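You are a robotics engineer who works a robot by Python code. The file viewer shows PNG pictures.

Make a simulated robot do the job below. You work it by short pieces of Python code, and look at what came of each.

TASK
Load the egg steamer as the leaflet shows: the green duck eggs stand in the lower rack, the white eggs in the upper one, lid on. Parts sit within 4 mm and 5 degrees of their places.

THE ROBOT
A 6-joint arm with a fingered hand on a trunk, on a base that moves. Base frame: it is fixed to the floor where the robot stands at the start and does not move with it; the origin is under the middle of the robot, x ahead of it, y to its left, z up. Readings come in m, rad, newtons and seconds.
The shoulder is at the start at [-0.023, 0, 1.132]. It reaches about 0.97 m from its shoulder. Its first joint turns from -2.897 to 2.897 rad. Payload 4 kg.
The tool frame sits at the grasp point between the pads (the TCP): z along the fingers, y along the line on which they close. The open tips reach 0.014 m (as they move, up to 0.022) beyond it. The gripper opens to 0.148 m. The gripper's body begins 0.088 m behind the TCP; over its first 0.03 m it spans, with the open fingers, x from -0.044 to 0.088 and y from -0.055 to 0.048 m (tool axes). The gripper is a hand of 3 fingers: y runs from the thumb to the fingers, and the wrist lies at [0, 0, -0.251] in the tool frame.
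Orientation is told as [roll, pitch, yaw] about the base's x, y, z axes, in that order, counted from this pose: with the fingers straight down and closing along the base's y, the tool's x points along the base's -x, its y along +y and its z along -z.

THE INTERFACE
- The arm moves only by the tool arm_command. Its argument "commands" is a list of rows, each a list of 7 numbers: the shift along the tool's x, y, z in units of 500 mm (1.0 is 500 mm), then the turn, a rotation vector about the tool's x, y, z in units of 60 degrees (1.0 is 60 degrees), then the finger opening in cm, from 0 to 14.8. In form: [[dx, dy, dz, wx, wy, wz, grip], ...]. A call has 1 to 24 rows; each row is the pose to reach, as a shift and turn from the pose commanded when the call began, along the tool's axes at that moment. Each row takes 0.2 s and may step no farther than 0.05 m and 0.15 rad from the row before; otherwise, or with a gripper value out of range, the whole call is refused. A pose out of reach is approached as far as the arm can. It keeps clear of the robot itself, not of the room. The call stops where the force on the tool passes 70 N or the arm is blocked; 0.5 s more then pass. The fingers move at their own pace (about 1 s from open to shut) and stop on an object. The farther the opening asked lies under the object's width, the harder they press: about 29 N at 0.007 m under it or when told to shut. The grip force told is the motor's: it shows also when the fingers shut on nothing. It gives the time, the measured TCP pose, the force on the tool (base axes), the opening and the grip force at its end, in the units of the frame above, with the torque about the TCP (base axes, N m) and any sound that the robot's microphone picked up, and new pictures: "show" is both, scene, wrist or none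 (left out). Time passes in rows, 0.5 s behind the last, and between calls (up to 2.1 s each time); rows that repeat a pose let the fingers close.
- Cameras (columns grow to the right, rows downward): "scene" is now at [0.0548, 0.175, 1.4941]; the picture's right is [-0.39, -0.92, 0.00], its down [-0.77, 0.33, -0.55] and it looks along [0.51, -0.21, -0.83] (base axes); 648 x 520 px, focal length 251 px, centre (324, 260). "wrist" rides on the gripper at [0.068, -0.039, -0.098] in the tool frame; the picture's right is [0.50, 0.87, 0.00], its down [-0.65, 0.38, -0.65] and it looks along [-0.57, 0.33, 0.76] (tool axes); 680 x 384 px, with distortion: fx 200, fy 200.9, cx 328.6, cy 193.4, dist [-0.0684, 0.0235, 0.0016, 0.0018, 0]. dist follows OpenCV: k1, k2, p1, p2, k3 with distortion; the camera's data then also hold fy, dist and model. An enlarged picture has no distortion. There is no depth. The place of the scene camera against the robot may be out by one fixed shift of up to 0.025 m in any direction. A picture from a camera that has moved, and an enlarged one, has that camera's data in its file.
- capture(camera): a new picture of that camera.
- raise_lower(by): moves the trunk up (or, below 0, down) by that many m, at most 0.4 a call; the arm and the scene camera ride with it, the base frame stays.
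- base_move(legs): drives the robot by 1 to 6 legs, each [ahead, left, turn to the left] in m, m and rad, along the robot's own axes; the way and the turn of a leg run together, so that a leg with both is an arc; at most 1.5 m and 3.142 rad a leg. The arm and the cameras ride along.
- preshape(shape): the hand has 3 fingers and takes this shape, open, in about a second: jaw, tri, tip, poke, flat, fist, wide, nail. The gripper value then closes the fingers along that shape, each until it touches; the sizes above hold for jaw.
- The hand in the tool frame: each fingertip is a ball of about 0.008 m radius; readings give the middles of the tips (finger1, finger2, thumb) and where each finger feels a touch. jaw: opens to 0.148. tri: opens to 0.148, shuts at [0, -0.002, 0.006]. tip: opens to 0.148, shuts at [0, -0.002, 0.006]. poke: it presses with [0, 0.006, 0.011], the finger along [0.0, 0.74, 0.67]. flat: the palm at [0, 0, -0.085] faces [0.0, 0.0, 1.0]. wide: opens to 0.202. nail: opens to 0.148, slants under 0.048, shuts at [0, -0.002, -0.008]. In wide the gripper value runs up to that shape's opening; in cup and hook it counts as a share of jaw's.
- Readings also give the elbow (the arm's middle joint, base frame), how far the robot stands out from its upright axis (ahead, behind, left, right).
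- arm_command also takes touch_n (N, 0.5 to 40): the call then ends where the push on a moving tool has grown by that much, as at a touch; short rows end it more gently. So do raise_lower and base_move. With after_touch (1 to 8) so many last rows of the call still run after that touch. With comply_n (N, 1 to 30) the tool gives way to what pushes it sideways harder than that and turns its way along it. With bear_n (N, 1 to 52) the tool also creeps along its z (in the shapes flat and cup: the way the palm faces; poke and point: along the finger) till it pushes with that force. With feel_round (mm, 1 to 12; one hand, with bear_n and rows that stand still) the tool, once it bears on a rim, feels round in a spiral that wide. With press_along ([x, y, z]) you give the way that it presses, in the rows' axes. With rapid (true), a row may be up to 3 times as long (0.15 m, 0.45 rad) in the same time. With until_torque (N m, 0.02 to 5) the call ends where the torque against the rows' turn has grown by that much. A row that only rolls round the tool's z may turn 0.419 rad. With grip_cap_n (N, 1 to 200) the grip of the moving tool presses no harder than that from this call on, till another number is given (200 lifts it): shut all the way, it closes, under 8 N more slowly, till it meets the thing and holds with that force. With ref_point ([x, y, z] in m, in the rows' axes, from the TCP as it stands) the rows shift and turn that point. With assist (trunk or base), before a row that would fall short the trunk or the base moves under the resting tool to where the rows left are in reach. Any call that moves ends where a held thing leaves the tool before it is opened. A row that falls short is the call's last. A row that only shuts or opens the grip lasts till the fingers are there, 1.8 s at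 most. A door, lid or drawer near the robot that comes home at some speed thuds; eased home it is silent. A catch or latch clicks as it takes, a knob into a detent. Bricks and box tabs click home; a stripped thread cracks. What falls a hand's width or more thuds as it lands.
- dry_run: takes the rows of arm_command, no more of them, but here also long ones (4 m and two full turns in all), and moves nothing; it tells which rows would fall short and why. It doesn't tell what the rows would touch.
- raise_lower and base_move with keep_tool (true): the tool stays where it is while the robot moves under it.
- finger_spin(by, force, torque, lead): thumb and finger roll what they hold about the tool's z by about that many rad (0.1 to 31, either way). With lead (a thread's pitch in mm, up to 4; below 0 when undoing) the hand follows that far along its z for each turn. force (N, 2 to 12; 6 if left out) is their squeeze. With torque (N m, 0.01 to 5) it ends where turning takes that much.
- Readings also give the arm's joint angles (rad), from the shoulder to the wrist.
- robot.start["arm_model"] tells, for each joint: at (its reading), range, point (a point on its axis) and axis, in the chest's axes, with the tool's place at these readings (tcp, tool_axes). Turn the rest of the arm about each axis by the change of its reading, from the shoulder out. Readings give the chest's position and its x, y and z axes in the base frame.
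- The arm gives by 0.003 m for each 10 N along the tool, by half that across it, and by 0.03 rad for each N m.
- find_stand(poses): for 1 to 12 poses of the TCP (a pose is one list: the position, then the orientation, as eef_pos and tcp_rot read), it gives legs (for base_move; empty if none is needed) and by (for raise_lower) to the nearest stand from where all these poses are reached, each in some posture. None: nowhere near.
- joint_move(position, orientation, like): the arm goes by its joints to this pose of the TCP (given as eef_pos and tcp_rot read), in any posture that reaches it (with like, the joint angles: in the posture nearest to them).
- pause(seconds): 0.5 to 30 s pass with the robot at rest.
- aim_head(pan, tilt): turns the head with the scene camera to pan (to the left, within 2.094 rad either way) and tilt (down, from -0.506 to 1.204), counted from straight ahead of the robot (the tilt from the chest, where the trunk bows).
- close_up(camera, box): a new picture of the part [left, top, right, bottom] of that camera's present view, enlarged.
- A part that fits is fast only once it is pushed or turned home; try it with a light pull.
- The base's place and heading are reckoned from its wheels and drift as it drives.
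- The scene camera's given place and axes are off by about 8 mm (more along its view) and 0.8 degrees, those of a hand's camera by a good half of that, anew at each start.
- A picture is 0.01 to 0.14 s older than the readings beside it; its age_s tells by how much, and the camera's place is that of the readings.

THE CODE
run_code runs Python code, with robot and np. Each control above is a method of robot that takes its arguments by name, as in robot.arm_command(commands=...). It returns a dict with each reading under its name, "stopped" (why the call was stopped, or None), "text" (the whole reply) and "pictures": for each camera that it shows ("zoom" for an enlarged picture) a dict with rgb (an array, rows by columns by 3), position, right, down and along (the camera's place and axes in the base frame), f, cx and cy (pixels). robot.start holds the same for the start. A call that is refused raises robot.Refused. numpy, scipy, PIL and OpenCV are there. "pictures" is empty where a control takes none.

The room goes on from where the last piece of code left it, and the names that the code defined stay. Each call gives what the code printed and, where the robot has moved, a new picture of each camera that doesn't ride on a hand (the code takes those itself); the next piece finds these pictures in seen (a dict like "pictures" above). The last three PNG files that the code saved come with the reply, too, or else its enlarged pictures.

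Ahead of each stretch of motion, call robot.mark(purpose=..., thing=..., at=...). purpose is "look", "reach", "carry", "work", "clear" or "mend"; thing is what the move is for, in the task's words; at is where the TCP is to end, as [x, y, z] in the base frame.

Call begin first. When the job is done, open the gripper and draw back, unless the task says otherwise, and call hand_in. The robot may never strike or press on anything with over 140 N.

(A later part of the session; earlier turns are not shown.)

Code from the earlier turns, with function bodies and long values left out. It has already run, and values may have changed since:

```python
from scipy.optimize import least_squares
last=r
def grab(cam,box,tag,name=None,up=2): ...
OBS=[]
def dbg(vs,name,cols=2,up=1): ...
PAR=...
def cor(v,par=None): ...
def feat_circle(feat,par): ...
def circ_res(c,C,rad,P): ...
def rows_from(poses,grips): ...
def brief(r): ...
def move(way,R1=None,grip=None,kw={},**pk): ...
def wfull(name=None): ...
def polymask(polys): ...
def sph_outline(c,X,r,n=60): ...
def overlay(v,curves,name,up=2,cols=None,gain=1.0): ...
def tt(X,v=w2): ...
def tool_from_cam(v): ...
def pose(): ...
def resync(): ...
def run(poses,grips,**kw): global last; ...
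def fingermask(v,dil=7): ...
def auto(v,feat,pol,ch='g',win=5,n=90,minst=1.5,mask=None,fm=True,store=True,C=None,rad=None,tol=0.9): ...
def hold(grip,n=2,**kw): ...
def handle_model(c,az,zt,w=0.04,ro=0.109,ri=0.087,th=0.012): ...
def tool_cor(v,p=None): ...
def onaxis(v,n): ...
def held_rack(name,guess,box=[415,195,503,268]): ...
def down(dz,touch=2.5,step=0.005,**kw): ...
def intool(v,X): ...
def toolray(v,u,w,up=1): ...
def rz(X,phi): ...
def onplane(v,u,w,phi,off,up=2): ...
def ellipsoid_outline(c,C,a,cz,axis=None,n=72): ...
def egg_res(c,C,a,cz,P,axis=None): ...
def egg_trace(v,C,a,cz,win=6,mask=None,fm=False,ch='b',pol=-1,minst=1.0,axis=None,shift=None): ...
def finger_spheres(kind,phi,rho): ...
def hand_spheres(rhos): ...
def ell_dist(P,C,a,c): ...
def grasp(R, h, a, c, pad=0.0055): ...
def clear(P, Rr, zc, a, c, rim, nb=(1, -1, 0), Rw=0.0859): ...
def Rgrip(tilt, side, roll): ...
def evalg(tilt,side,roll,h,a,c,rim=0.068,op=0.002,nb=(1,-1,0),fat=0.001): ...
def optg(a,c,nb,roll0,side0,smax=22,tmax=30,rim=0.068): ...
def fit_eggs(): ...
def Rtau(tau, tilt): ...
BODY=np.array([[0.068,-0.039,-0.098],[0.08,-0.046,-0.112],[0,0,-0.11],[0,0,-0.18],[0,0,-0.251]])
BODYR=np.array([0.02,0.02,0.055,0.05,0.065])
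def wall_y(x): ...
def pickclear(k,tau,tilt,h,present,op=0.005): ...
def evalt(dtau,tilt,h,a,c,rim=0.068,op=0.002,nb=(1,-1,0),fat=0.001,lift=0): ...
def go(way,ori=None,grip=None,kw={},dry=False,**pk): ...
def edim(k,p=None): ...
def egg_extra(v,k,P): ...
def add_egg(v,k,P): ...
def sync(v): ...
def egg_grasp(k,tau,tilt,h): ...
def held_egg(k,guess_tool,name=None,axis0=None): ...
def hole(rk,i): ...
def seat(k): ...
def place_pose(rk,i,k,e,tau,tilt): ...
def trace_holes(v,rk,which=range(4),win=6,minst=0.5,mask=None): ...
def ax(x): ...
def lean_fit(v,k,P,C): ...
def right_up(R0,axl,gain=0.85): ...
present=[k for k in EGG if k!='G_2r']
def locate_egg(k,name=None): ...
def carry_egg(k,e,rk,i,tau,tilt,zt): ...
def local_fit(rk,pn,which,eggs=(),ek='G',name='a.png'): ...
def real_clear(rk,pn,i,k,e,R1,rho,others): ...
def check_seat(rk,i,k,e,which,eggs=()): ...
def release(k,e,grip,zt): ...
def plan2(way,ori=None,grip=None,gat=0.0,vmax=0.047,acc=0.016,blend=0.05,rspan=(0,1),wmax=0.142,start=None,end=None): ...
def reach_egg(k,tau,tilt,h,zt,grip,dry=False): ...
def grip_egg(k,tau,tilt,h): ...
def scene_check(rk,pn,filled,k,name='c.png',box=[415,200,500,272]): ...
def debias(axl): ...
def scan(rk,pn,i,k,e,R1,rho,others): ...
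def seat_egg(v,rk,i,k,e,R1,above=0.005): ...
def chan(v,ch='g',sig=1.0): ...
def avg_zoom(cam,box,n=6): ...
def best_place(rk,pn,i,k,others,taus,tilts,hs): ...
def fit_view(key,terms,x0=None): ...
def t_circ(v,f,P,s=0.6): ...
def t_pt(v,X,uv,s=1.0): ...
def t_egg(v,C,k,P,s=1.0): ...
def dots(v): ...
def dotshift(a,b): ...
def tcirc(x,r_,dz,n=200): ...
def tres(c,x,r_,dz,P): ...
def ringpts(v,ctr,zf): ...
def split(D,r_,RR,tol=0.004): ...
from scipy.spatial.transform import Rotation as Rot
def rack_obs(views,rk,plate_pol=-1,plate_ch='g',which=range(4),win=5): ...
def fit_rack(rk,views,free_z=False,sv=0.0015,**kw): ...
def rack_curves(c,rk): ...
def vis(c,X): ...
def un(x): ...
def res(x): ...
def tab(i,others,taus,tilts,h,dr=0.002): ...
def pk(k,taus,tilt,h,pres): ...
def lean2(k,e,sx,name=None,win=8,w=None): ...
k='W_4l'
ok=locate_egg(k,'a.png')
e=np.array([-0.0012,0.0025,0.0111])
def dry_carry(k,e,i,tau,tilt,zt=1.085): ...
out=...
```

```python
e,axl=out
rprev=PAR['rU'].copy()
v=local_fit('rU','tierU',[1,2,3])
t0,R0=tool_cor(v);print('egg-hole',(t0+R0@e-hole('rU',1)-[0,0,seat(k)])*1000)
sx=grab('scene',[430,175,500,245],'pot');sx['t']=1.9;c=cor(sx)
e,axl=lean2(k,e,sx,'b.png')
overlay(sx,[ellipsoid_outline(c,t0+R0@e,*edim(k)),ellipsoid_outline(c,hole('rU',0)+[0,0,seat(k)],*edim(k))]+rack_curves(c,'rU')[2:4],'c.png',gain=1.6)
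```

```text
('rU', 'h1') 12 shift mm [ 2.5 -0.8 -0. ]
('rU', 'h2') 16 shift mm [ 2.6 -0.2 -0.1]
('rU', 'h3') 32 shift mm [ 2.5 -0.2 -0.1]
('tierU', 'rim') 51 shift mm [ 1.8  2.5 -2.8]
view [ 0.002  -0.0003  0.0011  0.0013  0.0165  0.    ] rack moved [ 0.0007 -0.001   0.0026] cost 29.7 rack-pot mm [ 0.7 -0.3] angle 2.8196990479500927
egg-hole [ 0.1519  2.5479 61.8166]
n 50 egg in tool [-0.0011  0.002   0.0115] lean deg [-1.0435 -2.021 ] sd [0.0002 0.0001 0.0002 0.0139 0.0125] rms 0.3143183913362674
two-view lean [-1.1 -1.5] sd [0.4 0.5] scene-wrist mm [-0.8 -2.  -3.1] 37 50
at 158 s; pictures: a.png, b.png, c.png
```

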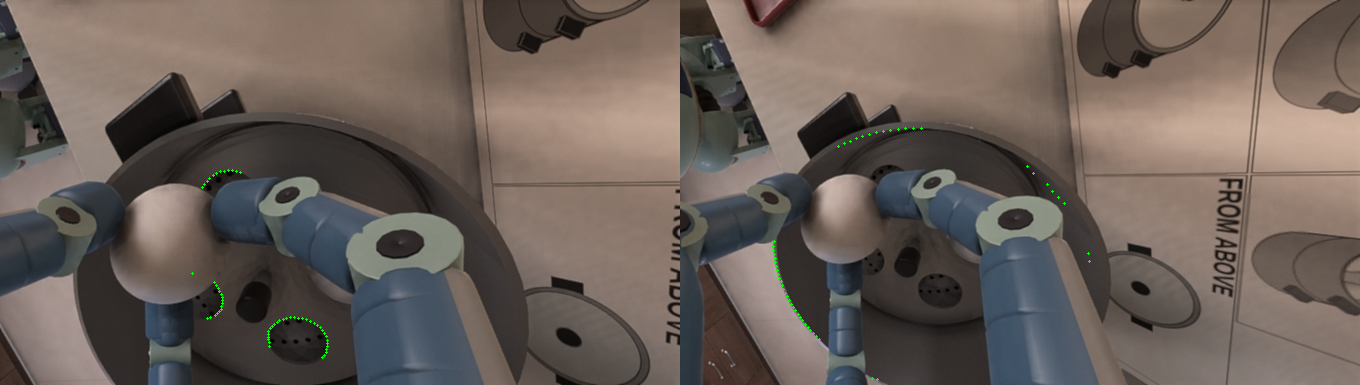

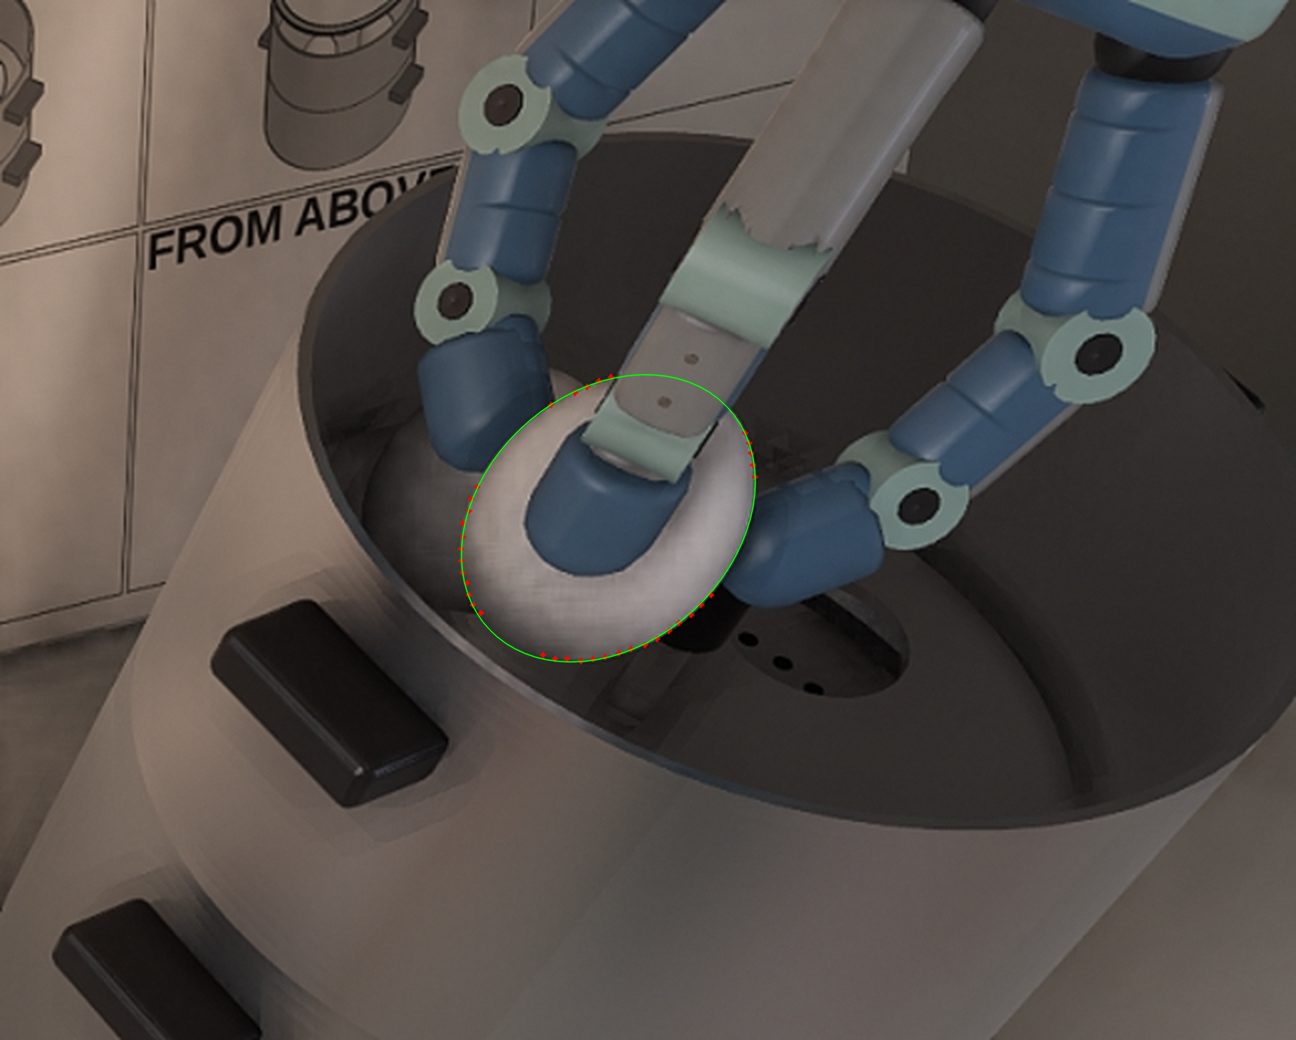

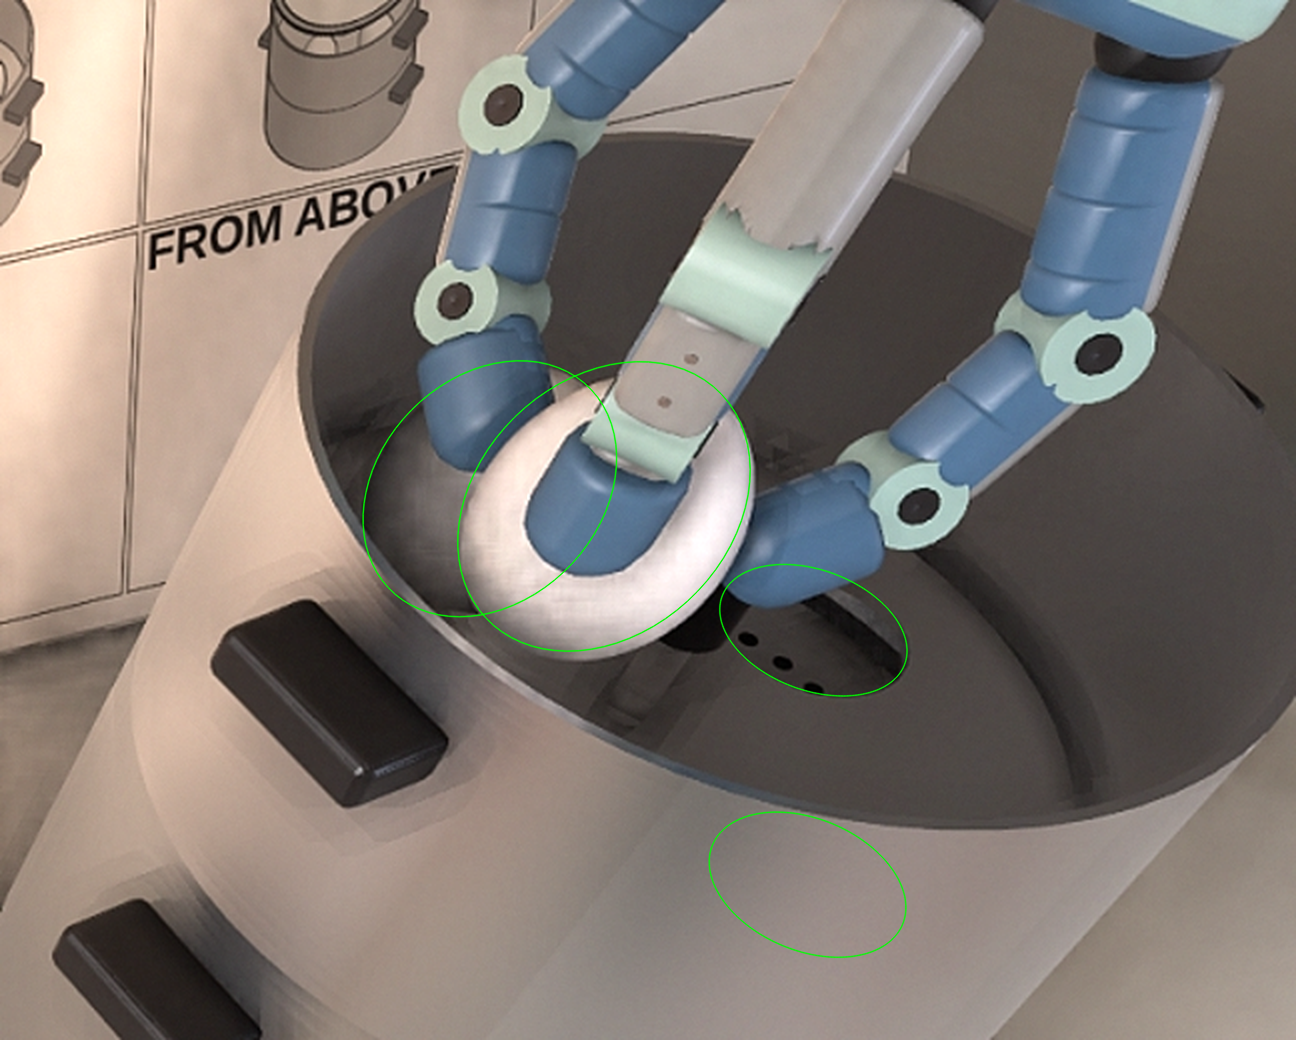

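```python
PAR['rU'][:2]=[0.5479,-0.3517]
def joint_fit(k,e,which,sx,name='a.png'):
    key='vw_%.1f'%last['t'];PAR.pop(key,None)
    e1,axl,w,Pw=held_egg(k,e);a,cz=edim(k)
    n0=len(OBS);vh=grab('wrist',[320,30,540,280],'rack');trace_holes(vh,'rU',which,win=8);obs=OBS[n0:];del OBS[n0:]
    t0,R0=tool_cor(w);sx['dbg']=[]
    Ps=egg_trace(sx,t0+R0@e1,a,cz,win=9,fm=True,pol=-1,ch='r',minst=2);cs=cor(sx)
    def ax(x): v=np.array([x[0],x[1],1.]);return v/np.linalg.norm(v)
    def res(x):
        p=dict(PAR);p[key]=x[:6];out=[x[:3]/0.002,x[3:6]/0.003,x[11:14]/0.0008]
        for v_,f,P in obs: out.append(circ_res(cor(v_,p),*feat_circle(f,p),P)/0.6*np.sqrt(min(1,16/len(P))))
        out.append(egg_res(cor(w,p),x[6:9],a,cz,Pw,ax(x[9:11]))/0.7);out.append(egg_res(cs,x[6:9]+x[11:14],a,cz,Ps,ax(x[9:11]))/0.7)
        return np.concatenate(out)
    s=least_squares(res,np.r_[np.zeros(6),t0+R0@e1,np.zeros(5)],x_scale=[0.001]*9+[0.03]*2+[0.001]*3,loss='cauchy');x=s.x;PAR[key]=x[:6]
    t0,R0=tool_cor(w);e2=R0.T@(x[6:9]-t0)
    print('view',x[:6],'lean',np.round(np.degrees(x[9:11]),1),'scene res mm',np.round(x[11:14]*1000,1),'e',e2,'cost',round(s.cost,1))
    dbg([vh,sx],name);return vh,e2,R0.T@ax(x[9:11]),t0,R0
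v,e,axl,t0,R0=joint_fit(k,e,[1,2,3],sx)
print('egg-hole',(t0+R0@e-hole('rU',1)-[0,0,seat(k)])*1000)
R1=right_up(R0,axl,0.7)
scan('rU','tierU',1,k,e,R1,0.0295,[0])
```

```text
n 49 egg in tool [-0.0012  0.0019  0.0114] lean deg [-2.5619 -1.5979] sd [0.0001 0.0001 0.0002 0.0156 0.0125] rms 0.3282588447081462
('rU', 'h1') 11 shift mm [ 2.1 -0.1 -0. ]
('rU', 'h2') 18 shift mm [ 2.7  0.3 -0.8]
('rU', 'h3') 32 shift mm [ 1.7  0.6 -0.2]
view [-0.0015  0.0003  0.0008 -0.0009  0.0001  0.0011] lean [-2.3 -1. ] scene res mm [-0.3 -0.4 -0. ] e [-0.0011  0.0019  0.0113] cost 18.3
egg-hole [-1.3176  2.5165 60.5408]
-10 [ 3.  12.3  0.1]; -8 [ 3.1 10.6  1.9]; -6 [3.3 8.9 3.7]; -4 [3.4 7.2 5.5]; -2 [3.6 5.5 7.4]; 0 [2.  3.8 9.3]; 2 [ 0.5  2.1 11.2]; 4 [-1.1  0.3 13.1]; 6 [-2.6 -1.4 14.9]; 8 [-4.1 -3.1 16.8]; 10 [-5.6 -4.8 18.6]; 
best (np.float64(3.6), -2)
at 158 s; pictures: a.png
```

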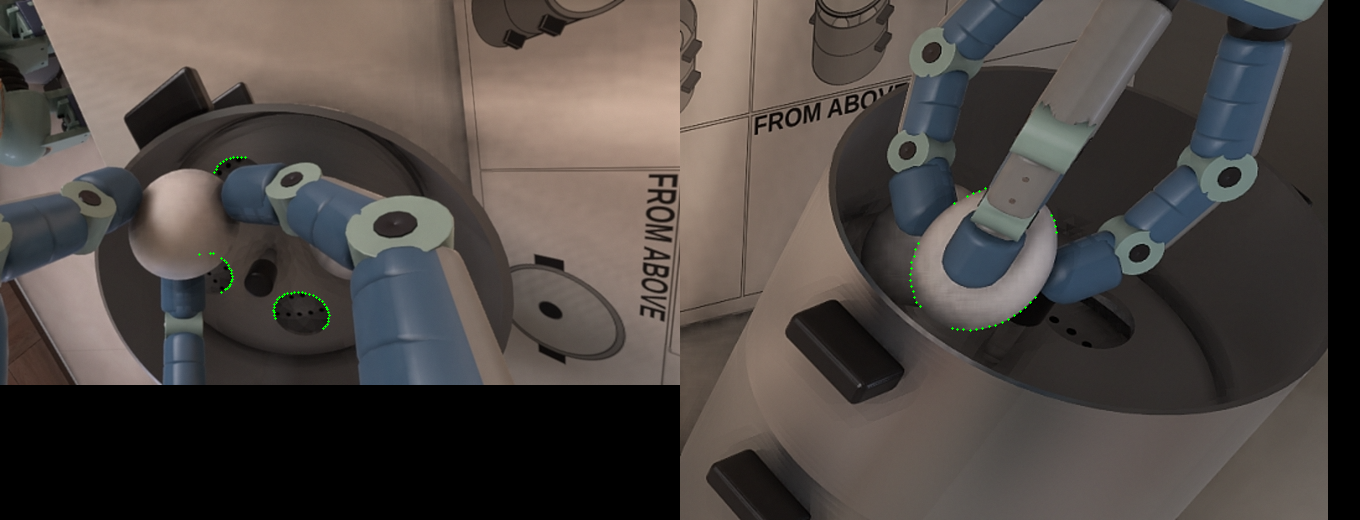

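```python
R1=Rot.from_euler('z',-3,degrees=True).as_matrix()@R1
t1=seat_egg(v,'rU',1,k,e,R1)
e2,axl2,_,_=held_egg(k,e,'b.png')
d=check_seat('rU',1,k,e2,[2,3])
sx=grab('scene',[430,175,500,245],'pot');sx['t']=1.9;c=cor(sx)
overlay(sx,[ellipsoid_outline(c,hole('rU',i)+[0,0,seat(k)],*edim(k)) for i in (0,1)]+rack_curves(c,'rU')[3:4],'c.png',gain=1.6)
```

```text
shift [  1.5  -2.5 -60.6]
{'t': 159.1, 'stopped': None, 'eef_pos': [0.5509, -0.3065, 0.9685], 'tcp_rot': [-0.483, -0.03, -2.684], 'force': [0.3, -0.3, -0.9], 'torque': [0.01, -0.02, 0.01], 'opening': 0.0393, 'gripper_force': 7.2, 'fingertips': [[0.0223, 0.0125, 0.0047], [-0.0254, 0.0143, 0.0061], [0.0002, -0.0266, 0.0071]]}
['touch: [[0.0171, 0.0094, 0.0065], [-0.0198, 0.0095, 0.0068], [-0.0009, -0.0212, 0.006]]', 'joint angles: [0.803, 0.77, 0.0, 1.293, 0.201, 1.47, 0.232]', "joints allow a turn about the tool's z of: [2.618, -3.142]", 'chest position: [0.1421, 0.0301, 1.1346]']
cmd [ 0.5484 -0.3053  0.9665] cam-tcp [ 0.55   -0.305   0.9671] [ -27.5819   -1.7842 -153.8876]
{'t': 160.6, 'stopped': "stopped in row 5: the force on the tool changed by as much as was asked; the commanded pose now lies on the row's line, as far along as the tool got", 'eef_pos': [0.5487, -0.307, 0.9612], 'tcp_rot': [-0.483, -0.03, -2.684], 'force': [-0.8, 0.5, 1.9], 'torque': [0.04, 0.02, 0.02], 'opening': 0.0393, 'gripper_force': 8.1, 'fingertips': [[0.0223, 0.0125, 0.0047], [-0.0243, 0.0128, 0.0051], [0.0002, -0.0266, 0.0071]]}
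['touch: [[0.0161, 0.0094, 0.0059], [-0.0199, 0.0098, 0.0063], [-0.0005, -0.0205, 0.0054]]', 'joint angles: [0.801, 0.777, 0.0, 1.299, 0.201, 1.456, 0.23]', "joints allow a turn about the tool's z of: [2.618, -3.142]", 'chest position: [0.1421, 0.0302, 1.1346]', "stopped in row 5: the force on the tool changed by as much as was asked; the commanded pose now lies on the row's line, as far along as the tool got"]
cmd [ 0.5493 -0.3061  0.9611] cam-tcp [ 0.5498 -0.3051  0.961 ] [ -27.6787   -1.733  -153.877 ]
n 51 egg in tool [-0.0014  0.0019  0.0114] lean deg [-1.4822 -0.1519] sd [0.0001 0.0001 0.0002 0.0135 0.0118] rms 0.3047430563106123
('rU', 'h2') 13 shift mm [ 2.8  1.2 -0.6]
('rU', 'h3') 29 shift mm [ 0.9 -0.4  0.1]
egg - seat mm [0.3 0.7 0.2] [-0.0006  0.0005  0.0006  0.0018  0.0028  0.0011]
at 161 s; pictures: scene, b.png, a.png, c.png
```

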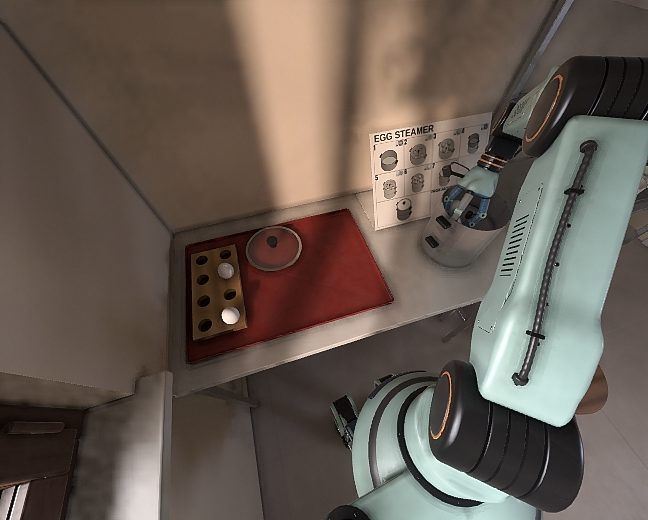

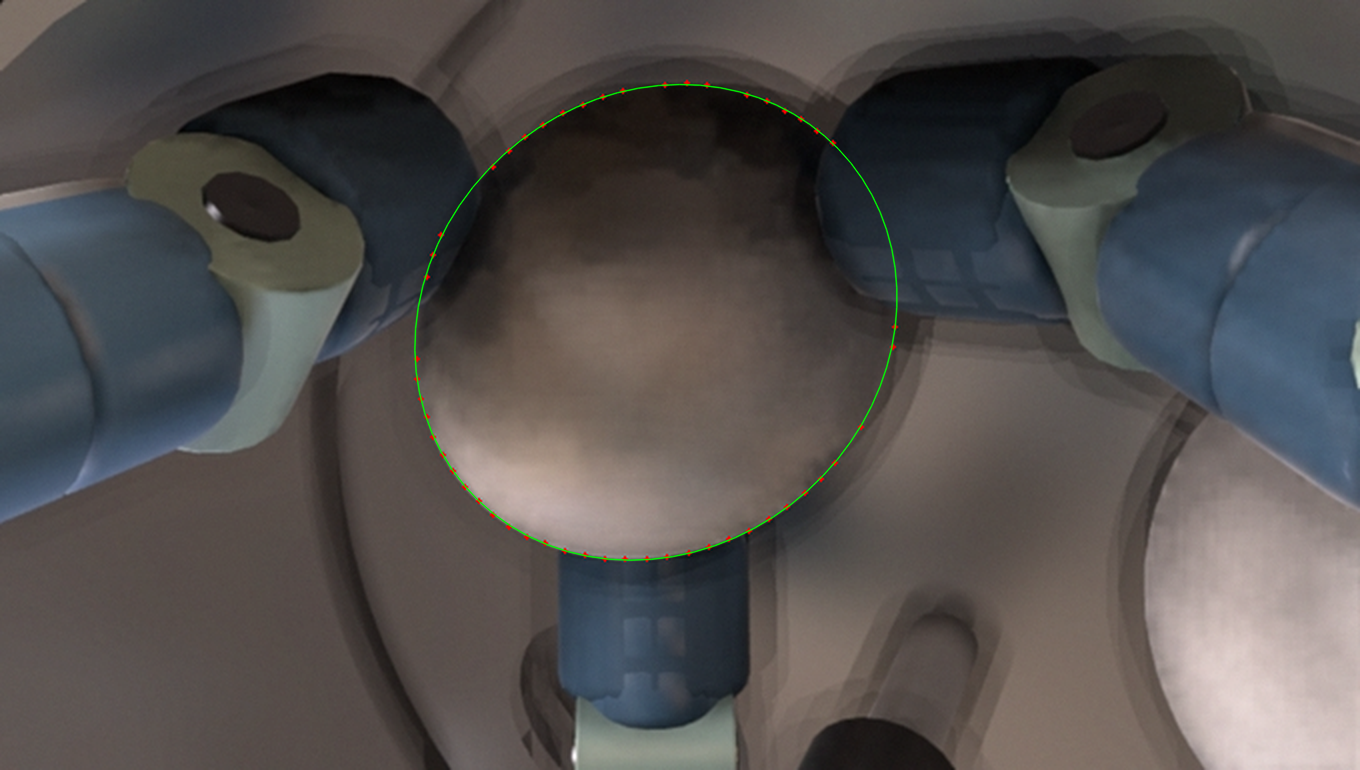

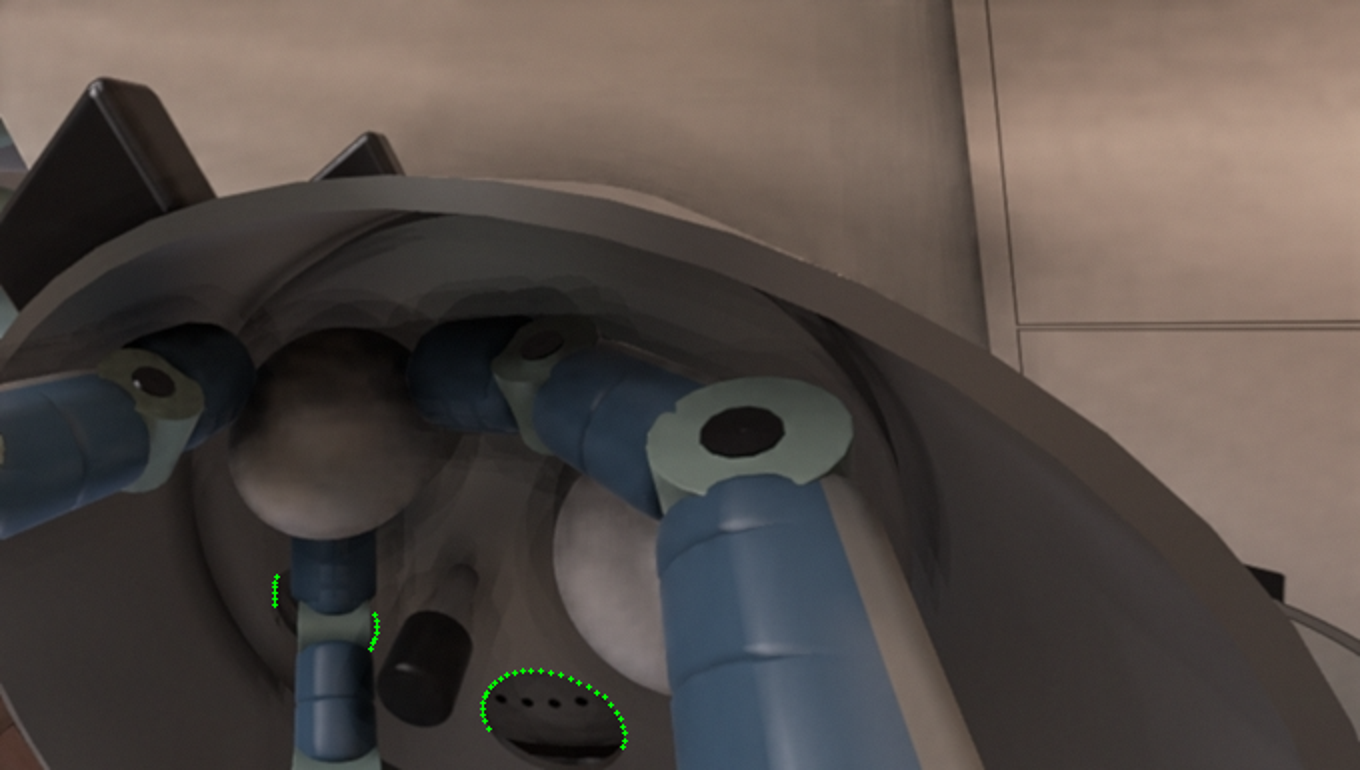

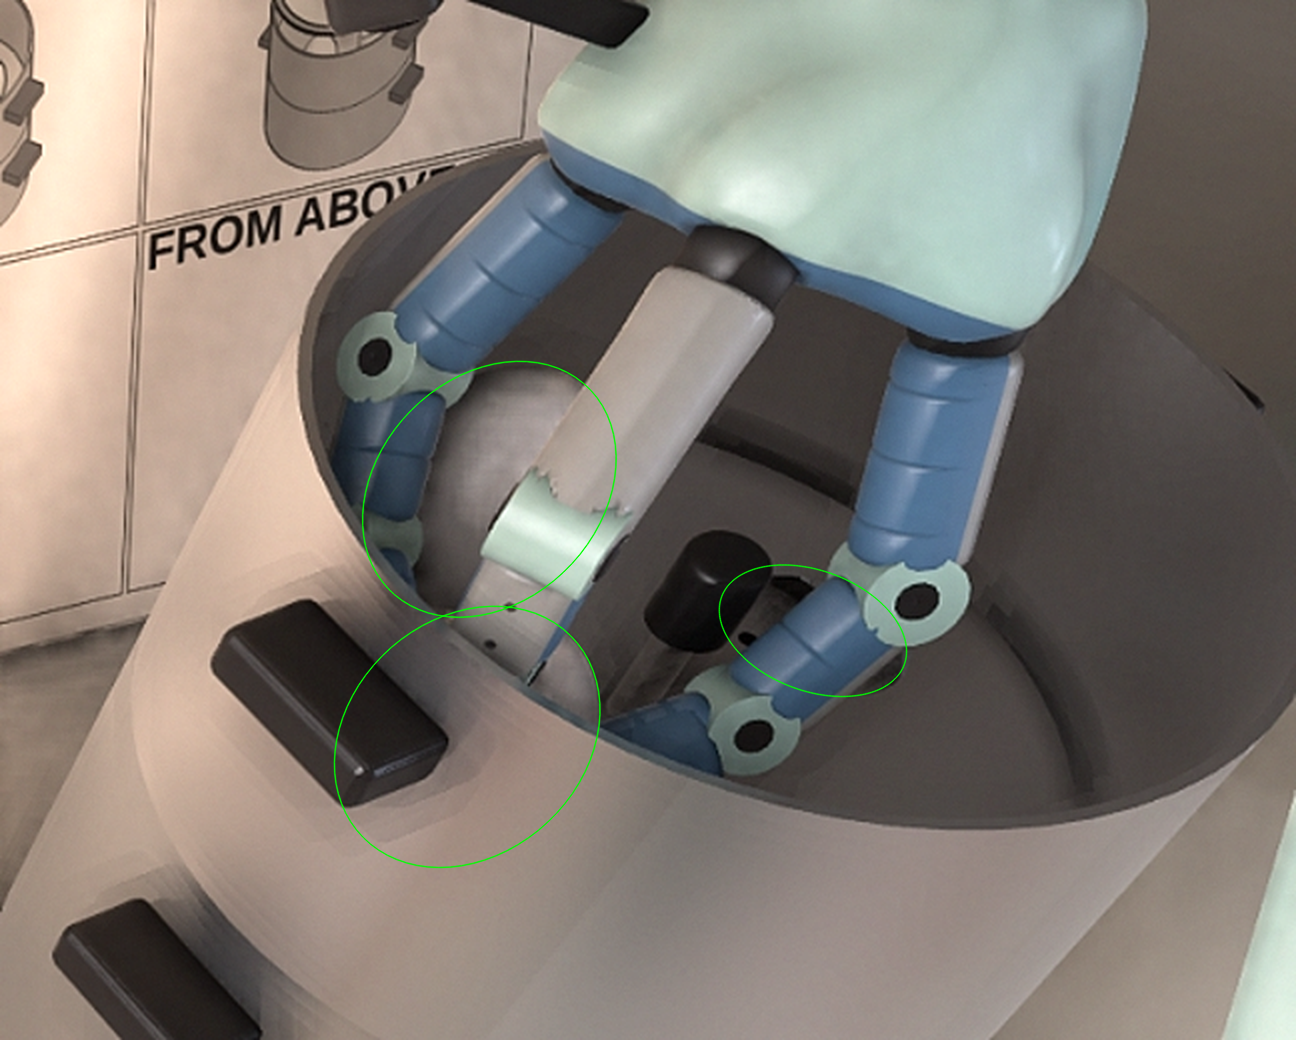

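```python
o=release(k,e2,4.5,1.07)
k='W_3r'
pk('W_3r',range(-200,-160,8),28,0.005,present)
def dry_reach(k,tau,tilt,h,zt=1.07):
    g,R,rho=egg_grasp(k,tau,tilt,h);hov=g-R[:,2]*0.055;p,_=pose()
    way=[[p[0],p[1],zt],[p[0]+(hov[0]-p[0])*0.25,p[1]+0.19,zt],[hov[0],hov[1]-0.035,0.985],hov,g]
    poses,grips,_=plan2(way,(tau,tilt),5.0,gat=0.12,rspan=(0.09,0.9),blend=0.045,vmax=0.049)
    dr=robot.dry_run(commands=rows_from(poses[::2]+[poses[-1]],grips[::2]+[grips[-1]]))['text'];print(k,tau,dr);A=g+BODY@R.T;print('max x',(A[:,0]+BODYR).max());return dr.startswith('every row')
dry_reach('W_3r',-185,28,0.005);dry_reach('W_nr',-175,28,0.005)
```

```text
{'t': 161.6, 'stopped': None, 'eef_pos': [0.5487, -0.3071, 0.9609], 'tcp_rot': [-0.483, -0.03, -2.684], 'force': [0.8, 0.3, -0.2], 'torque': [0.0, 0.0, -0.02], 'opening': 0.0434, 'gripper_force': 0.1, 'fingertips': [[0.0239, 0.0131, 0.0048], [-0.0273, 0.0142, 0.0061], [0.0003, -0.0293, 0.0051]]}
['mean force: [0.41, -0.07, 0.42]', 'joint angles: [0.801, 0.777, 0.0, 1.3, 0.201, 1.456, 0.23]', "joints allow a turn about the tool's z of: [2.618, -3.142]", 'chest position: [0.1421, 0.0301, 1.1346]']
cmd [ 0.5493 -0.3061  0.9611] cam-tcp [ 0.5497 -0.3051  0.9607] [ -27.6759   -1.7262 -153.8729]
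n 49 egg in tool [-0.0013  0.0018  0.0112] lean deg [-2.4395 -0.3032] sd [0.0001 0.0001 0.0002 0.0143 0.0115] rms 0.3041512913681241
W_3r [(-200, np.float64(90.0), np.float64(58.0)), (-192, np.float64(89.0), np.float64(54.0)), (-184, np.float64(89.0), np.float64(51.0)), (-176, np.float64(89.0), np.float64(50.0)), (-168, np.float64(90.0), np.float64(50.0))]
W_3r -185 would fall short: row 9, 10, 11, 12 (row 9: joint 5 at its end (1 is at the shoulder); short by 0.013 m and 0.017 rad; no clear posture reaches the last pose from here; it does with the base 0.1 m ahead and 0.0 to the left; it does with the tool turned by [0.14, -0.192, -0.087] rad about the base axes; with assist the robot looks for a place from which the rows are in reach)
fingertips at the last pose, as now bent (base frame): [[0.73, 0.358, 0.856], [0.726, 0.307, 0.855], [0.691, 0.337, 0.875]]
max x 0.8979788954998371
W_nr -175 every row is in reach
fingertips at the last pose, as now bent (base frame): [[0.583, 0.375, 0.856], [0.588, 0.324, 0.855], [0.548, 0.348, 0.875]]
max x 0.7548758950546186
at 162 s; pictures: scene, 444_zoom.png
```

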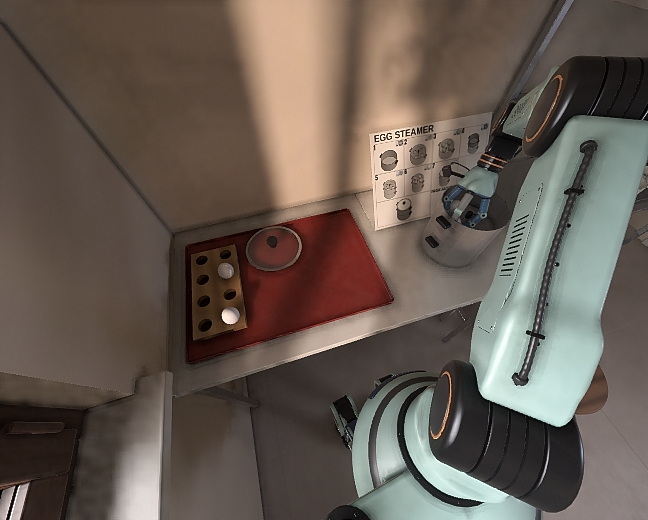

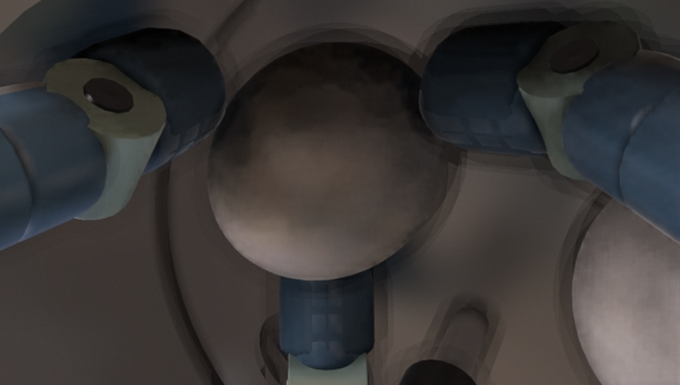

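```python
for tau in (-238,-228,-218): dry_reach('W_3r',tau,28,0.005)
def dry_pose(p1,R1):
    p,R=pose();n=8;rv=Rot.from_matrix(R1@R.T).as_rotvec()
    return robot.dry_run(commands=rows_from([(p1,R1)],[4.5]))['text']
e_=np.array([-0.0005,0.002,0.012])
def dry_path(pts):
    return robot.dry_run(commands=rows_from(pts,[4.5]*len(pts)))['text']
for i,tau,tl in [(2,-153,27),(3,-117,25)]:
    t,R=place_pose('rU',i,'W',e_,tau,tl)
    pts=[(pose()[0]+[0,0,0.11],pose()[1]),(np.array([0.55,-0.1,1.085]),Rtau(-200,27)),(np.array([0.55,-0.15,1.085]),Rtau(tau-10,tl)),(np.r_[t[:2],1.085],R),(t+[0,0,0.06],R),(t,R)]
    print(i,dry_path(pts))
```

```text
W_3r -238 every row is in reach
fingertips at the last pose, as now bent (base frame): [[0.743, 0.337, 0.856], [0.699, 0.31, 0.855], [0.703, 0.357, 0.875]]
max x 0.8414382095266033
W_3r -228 every row is in reach
fingertips at the last pose, as now bent (base frame): [[0.742, 0.342, 0.856], [0.704, 0.308, 0.855], [0.699, 0.354, 0.875]]
max x 0.858319014749181
W_3r -218 every row is in reach
fingertips at the last pose, as now bent (base frame): [[0.74, 0.346, 0.856], [0.709, 0.306, 0.855], [0.696, 0.351, 0.875]]
max x 0.8727344537491959
2 every row is in reach
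fingertips at the last pose, as now bent (base frame): [[0.5, -0.327, 0.952], [0.523, -0.372, 0.951], [0.477, -0.365, 0.97]]
3 every row is in reach
fingertips at the last pose, as now bent (base frame): [[0.534, -0.379, 0.952], [0.58, -0.402, 0.951], [0.538, -0.424, 0.969]]
at 162 s; pictures: scene
```

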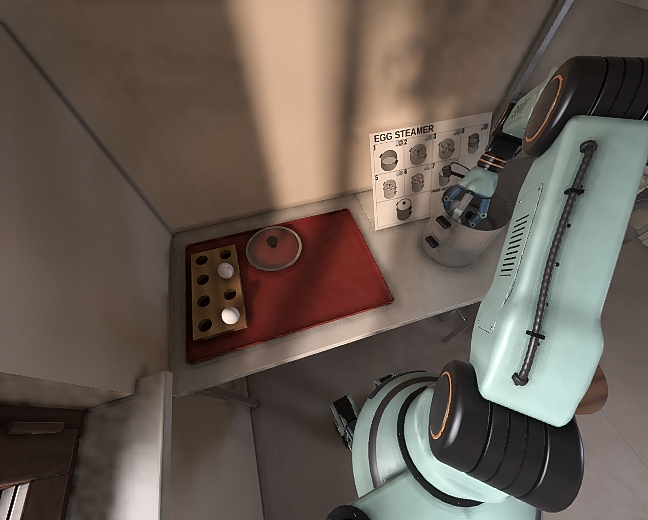

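```python
r=reach_egg(k,-236,28,0.0055,1.07,5.0)
ok=locate_egg(k,'a.png');print(ok)
def grip_egg(k,tau,tilt,h):
    g,R,rho=egg_grasp(k,tau,tilt,h)
    go([g-R[:,2]*0.025,g],acc=0.008,blend=0.015)
    e0=R.T@(PAR[k]-g)
    e,axl,_,_=held_egg(k,e0);print('want',e0)
    if np.linalg.norm(e-e0)>0.0028: print('OFF');return None
    hold(0.0,3,grip_cap_n=10)
    e,axl,_,_=held_egg(k,e,'b.png')
    ok=len(last.get('touch',[]))==3 and 0.036<last['opening']<0.046 and last['gripper_force']>5.5
    if ok: present.remove(k)
    return e if ok else None
if ok:
    e=grip_egg(k,-236,28,0.0055);print(e,present)
```

```text
pick clearance (np.float64(0.10015043611483931), np.float64(0.0928360279840731))
{'t': 165.9, 'stopped': None, 'eef_pos': [0.7315, 0.3118, 0.916], 'tcp_rot': [-0.489, -0.002, -2.553], 'force': [0.4, -0.2, 0.5], 'torque': [-0.03, 0.03, -0.01], 'opening': 0.0499, 'gripper_force': 0.1, 'fingertips': [[0.0275, 0.0161, 0.0052], [-0.0278, 0.0159, 0.0064], [0.0005, -0.0328, 0.0063]]}
['joint angles: [-0.288, 0.908, 0.0, 1.112, 0.463, 1.197, 1.058]', "joints allow a turn about the tool's z of: [1.92, -4.014]", 'chest position: [0.1421, 0.0303, 1.1346]']
cmd [0.7286 0.3122 0.9157] cam-tcp [0.7319 0.3123 0.9146] [ -28.0329   -0.0977 -146.2835]
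W_3r 72 seen - model mm [ 1.4  0.1 -1. ] rms 0.22
True
{'t': 167.3, 'stopped': None, 'eef_pos': [0.7151, 0.332, 0.8669], 'tcp_rot': [-0.489, -0.002, -2.555], 'force': [0.3, 0.0, -0.1], 'torque': [-0.01, 0.02, 0.01], 'opening': 0.0499, 'gripper_force': 0.0, 'fingertips': [[0.0275, 0.0161, 0.0052], [-0.0278, 0.0159, 0.0064], [0.0005, -0.0328, 0.0063]]}
['joint angles: [-0.323, 0.963, 0.0, 1.159, 0.489, 1.091, 1.037]', "joints allow a turn about the tool's z of: [1.92, -4.014]", 'chest position: [0.1421, 0.0302, 1.1346]']
cmd [0.7142 0.3336 0.8671] cam-tcp [0.7158 0.3335 0.8651] [ -28.0494   -0.0881 -146.4694]
n 63 egg in tool [-0.0002  0.0008  0.011 ] lean deg [-0.9759 -0.1124] sd [0.0001 0.0001 0.0002 0.0118 0.0108] rms 0.3475603841195336
want [0.     0.0015 0.0105]
{'t': 168.6, 'stopped': None, 'eef_pos': [0.7152, 0.3316, 0.8667], 'tcp_rot': [-0.489, -0.002, -2.555], 'force': [0.0, 0.4, -0.7], 'torque': [0.0, 0.01, 0.02], 'opening': 0.0404, 'gripper_force': 10.6, 'fingertips': [[0.0223, 0.0135, 0.0051], [-0.0233, 0.0134, 0.0052], [-0.0002, -0.0278, 0.0056]]}
['mean force: [0.0, -0.02, 0.06]', 'touch: [[0.0172, 0.0097, 0.0061], [-0.0195, 0.0103, 0.0071], [0.0004, -0.0236, 0.0064]]', 'joint angles: [-0.321, 0.963, 0.0, 1.159, 0.489, 1.091, 1.037]', "joints allow a turn about the tool's z of: [1.92, -4.014]", 'chest position: [0.1421, 0.0301, 1.1346]']
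cmd [0.7142 0.3336 0.8671] cam-tcp [0.716  0.3331 0.8649] [ -28.0343   -0.0867 -146.4842]
n 52 egg in tool [-0.0002  0.0001  0.0108] lean deg [-1.7844 -0.6829] sd [0.0001 0.0001 0.0002 0.014  0.0113] rms 0.31877382942800114
[-0.0002  0.0001  0.0108] ['W_nr']
at 169 s; pictures: scene, a.png, b.png
```

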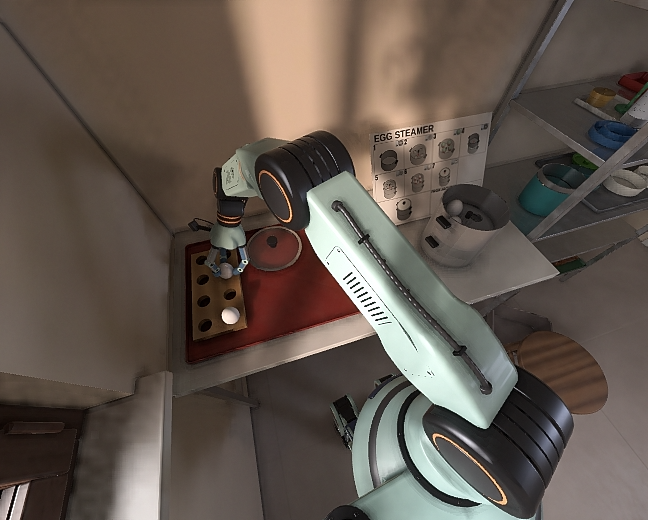

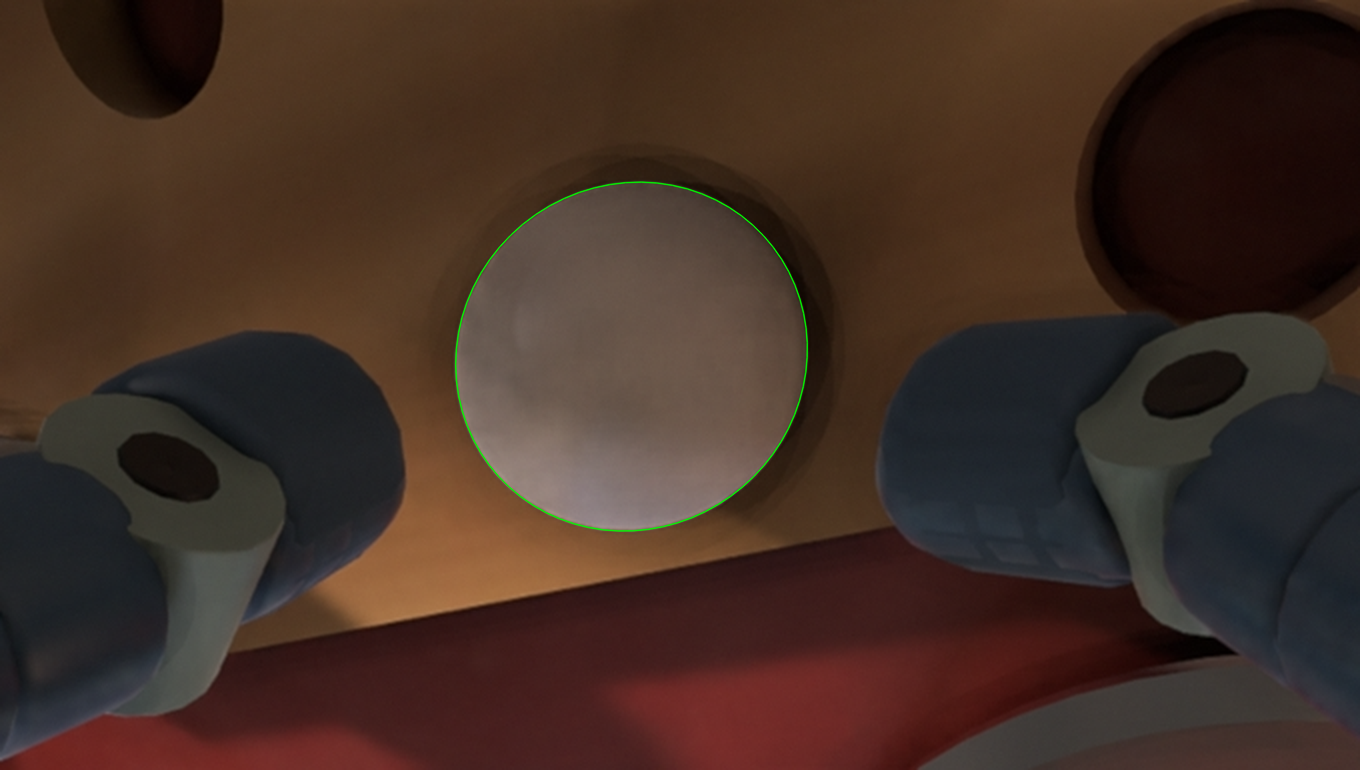

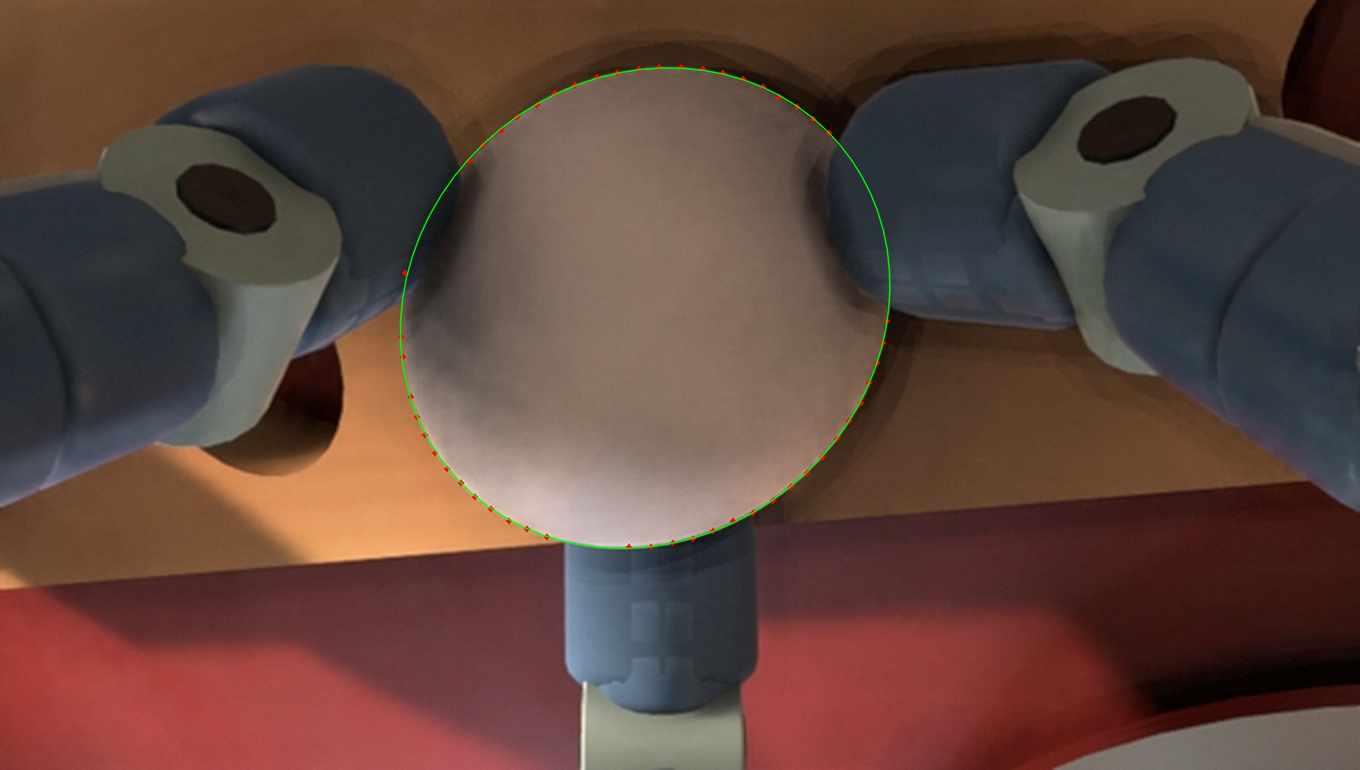

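```python
if dry_carry(k,e,2,-153,27.5):
    out=carry_egg(k,e,'rU',2,-153,27.5,1.085);print(out)
    if out is not None:
        wfull('w1.png')
        sx=grab('scene',[440,175,510,245],'pot');sx['t']=1.9
        v,e,axl,t0,R0=joint_fit(k,out[0],[2,3],sx)
        print('egg-hole',(t0+R0@e-hole('rU',2)-[0,0,seat(k)])*1000)
        R1=right_up(R0,axl,0.7)
        scan('rU','tierU',2,k,e,R1,0.0295,[0,1])
```

```text
every row is in reach
fingertips at the last pose, as now bent (base frame): [[0.5, -0.328, 0.95], [0.52, -0.369, 0.949], [0.477, -0.364, 0.969]] [ 0.5032 -0.3517  0.9603]
{'t': 169.9, 'stopped': None, 'eef_pos': [0.716, 0.3321, 0.8926], 'tcp_rot': [-0.489, 0.0, -2.555], 'force': [-0.3, 0.3, -0.2], 'torque': [0.01, -0.01, -0.03], 'opening': 0.0402, 'gripper_force': 9.7, 'fingertips': [[0.0221, 0.0124, 0.0051], [-0.0233, 0.0134, 0.0052], [-0.0002, -0.0278, 0.0056]]}
['touch: [[0.0164, 0.0096, 0.0062], [-0.0194, 0.01, 0.007], [0.0, -0.0226, 0.0059]]', 'joint angles: [-0.325, 0.922, 0.0, 1.166, 0.482, 1.121, 1.056]', "joints allow a turn about the tool's z of: [1.92, -4.014]", 'chest position: [0.1422, 0.0302, 1.1346]']
cmd [0.7142 0.3336 0.8921] cam-tcp [0.7162 0.334  0.8908] [ -27.9256   -0.0569 -146.3143]
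n 49 egg in tool [-0.0001 -0.0001  0.0109] lean deg [-2.4468 -0.5037] sd [0.0001 0.0001 0.0002 0.0144 0.0107] rms 0.3121904531172026
{'t': 174.7, 'stopped': None, 'eef_pos': [0.5015, -0.3524, 1.0203], 'tcp_rot': [-0.484, 0.002, -1.105], 'force': [0.1, -0.5, 0.2], 'torque': [-0.02, 0.02, -0.01], 'opening': 0.0409, 'gripper_force': 9.9, 'fingertips': [[0.0221, 0.0124, 0.0051], [-0.0226, 0.0119, 0.0056], [-0.0003, -0.0294, 0.0049]]}
['touch: [[0.0163, 0.0091, 0.0065], [-0.0187, 0.0089, 0.0077], [-0.0001, -0.0232, 0.0055]]', 'joint angles: [0.672, 0.51, 0.0, 1.599, -0.387, 1.178, -0.948]', "joints allow a turn about the tool's z of: [3.84, -1.92]", 'chest position: [0.1421, 0.0301, 1.1346]']
cmd [ 0.5032 -0.3517  1.0203] cam-tcp [ 0.5014 -0.352   1.0204] [-27.6476   0.1831 -63.4542]
n 49 egg in tool [-0.0002 -0.0003  0.0111] lean deg [ 1.0844 -2.1955] sd [0.     0.0001 0.0002 0.0116 0.0147] rms 0.31907593832106973
(array([-0.0002, -0.0003,  0.0111]), array([-0.0395, -0.4638, -0.885 ]))
n 50 egg in tool [-0.0002 -0.0004  0.0111] lean deg [ 0.8711 -2.1628] sd [0.     0.0001 0.0002 0.0117 0.0141] rms 0.29671218789935255
('rU', 'h2') 10 shift mm [ 1.3  0.  -0. ]
('rU', 'h3') 21 shift mm [ 2.6  1.  -1.7]
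view [-0.0012  0.     -0.0011 -0.0003  0.0008  0.0015] lean [ 0.9 -1.3] scene res mm [-0.  -0.5  0.1] e [-0.0002 -0.0004  0.0109] cost 24.3
egg-hole [-3.5155 -0.4405 59.196 ]
-10 [ 5.  14.4 27.7 -3.8]; -8 [ 5.2 12.8 25.7 -2.1]; -6 [ 5.3 11.1 23.8 -0.4]; -4 [ 5.4  9.4 21.9  1.4]; -2 [ 5.6  7.7 20.1  3.2]; 0 [ 5.8  6.  18.4  5.1]; 2 [ 4.3  4.3 16.8  7. ]; 4 [ 2.7  2.6 15.3  8.9]; 6 [ 1.1  0.9 14.  10.7]; 8 [-0.4 -0.8 12.7 12.6]; 10 [-1.9 -2.5 11.7 14.4]; 
best (np.float64(5.1), 0)
at 175 s; pictures: scene, w1.png, a.png
```

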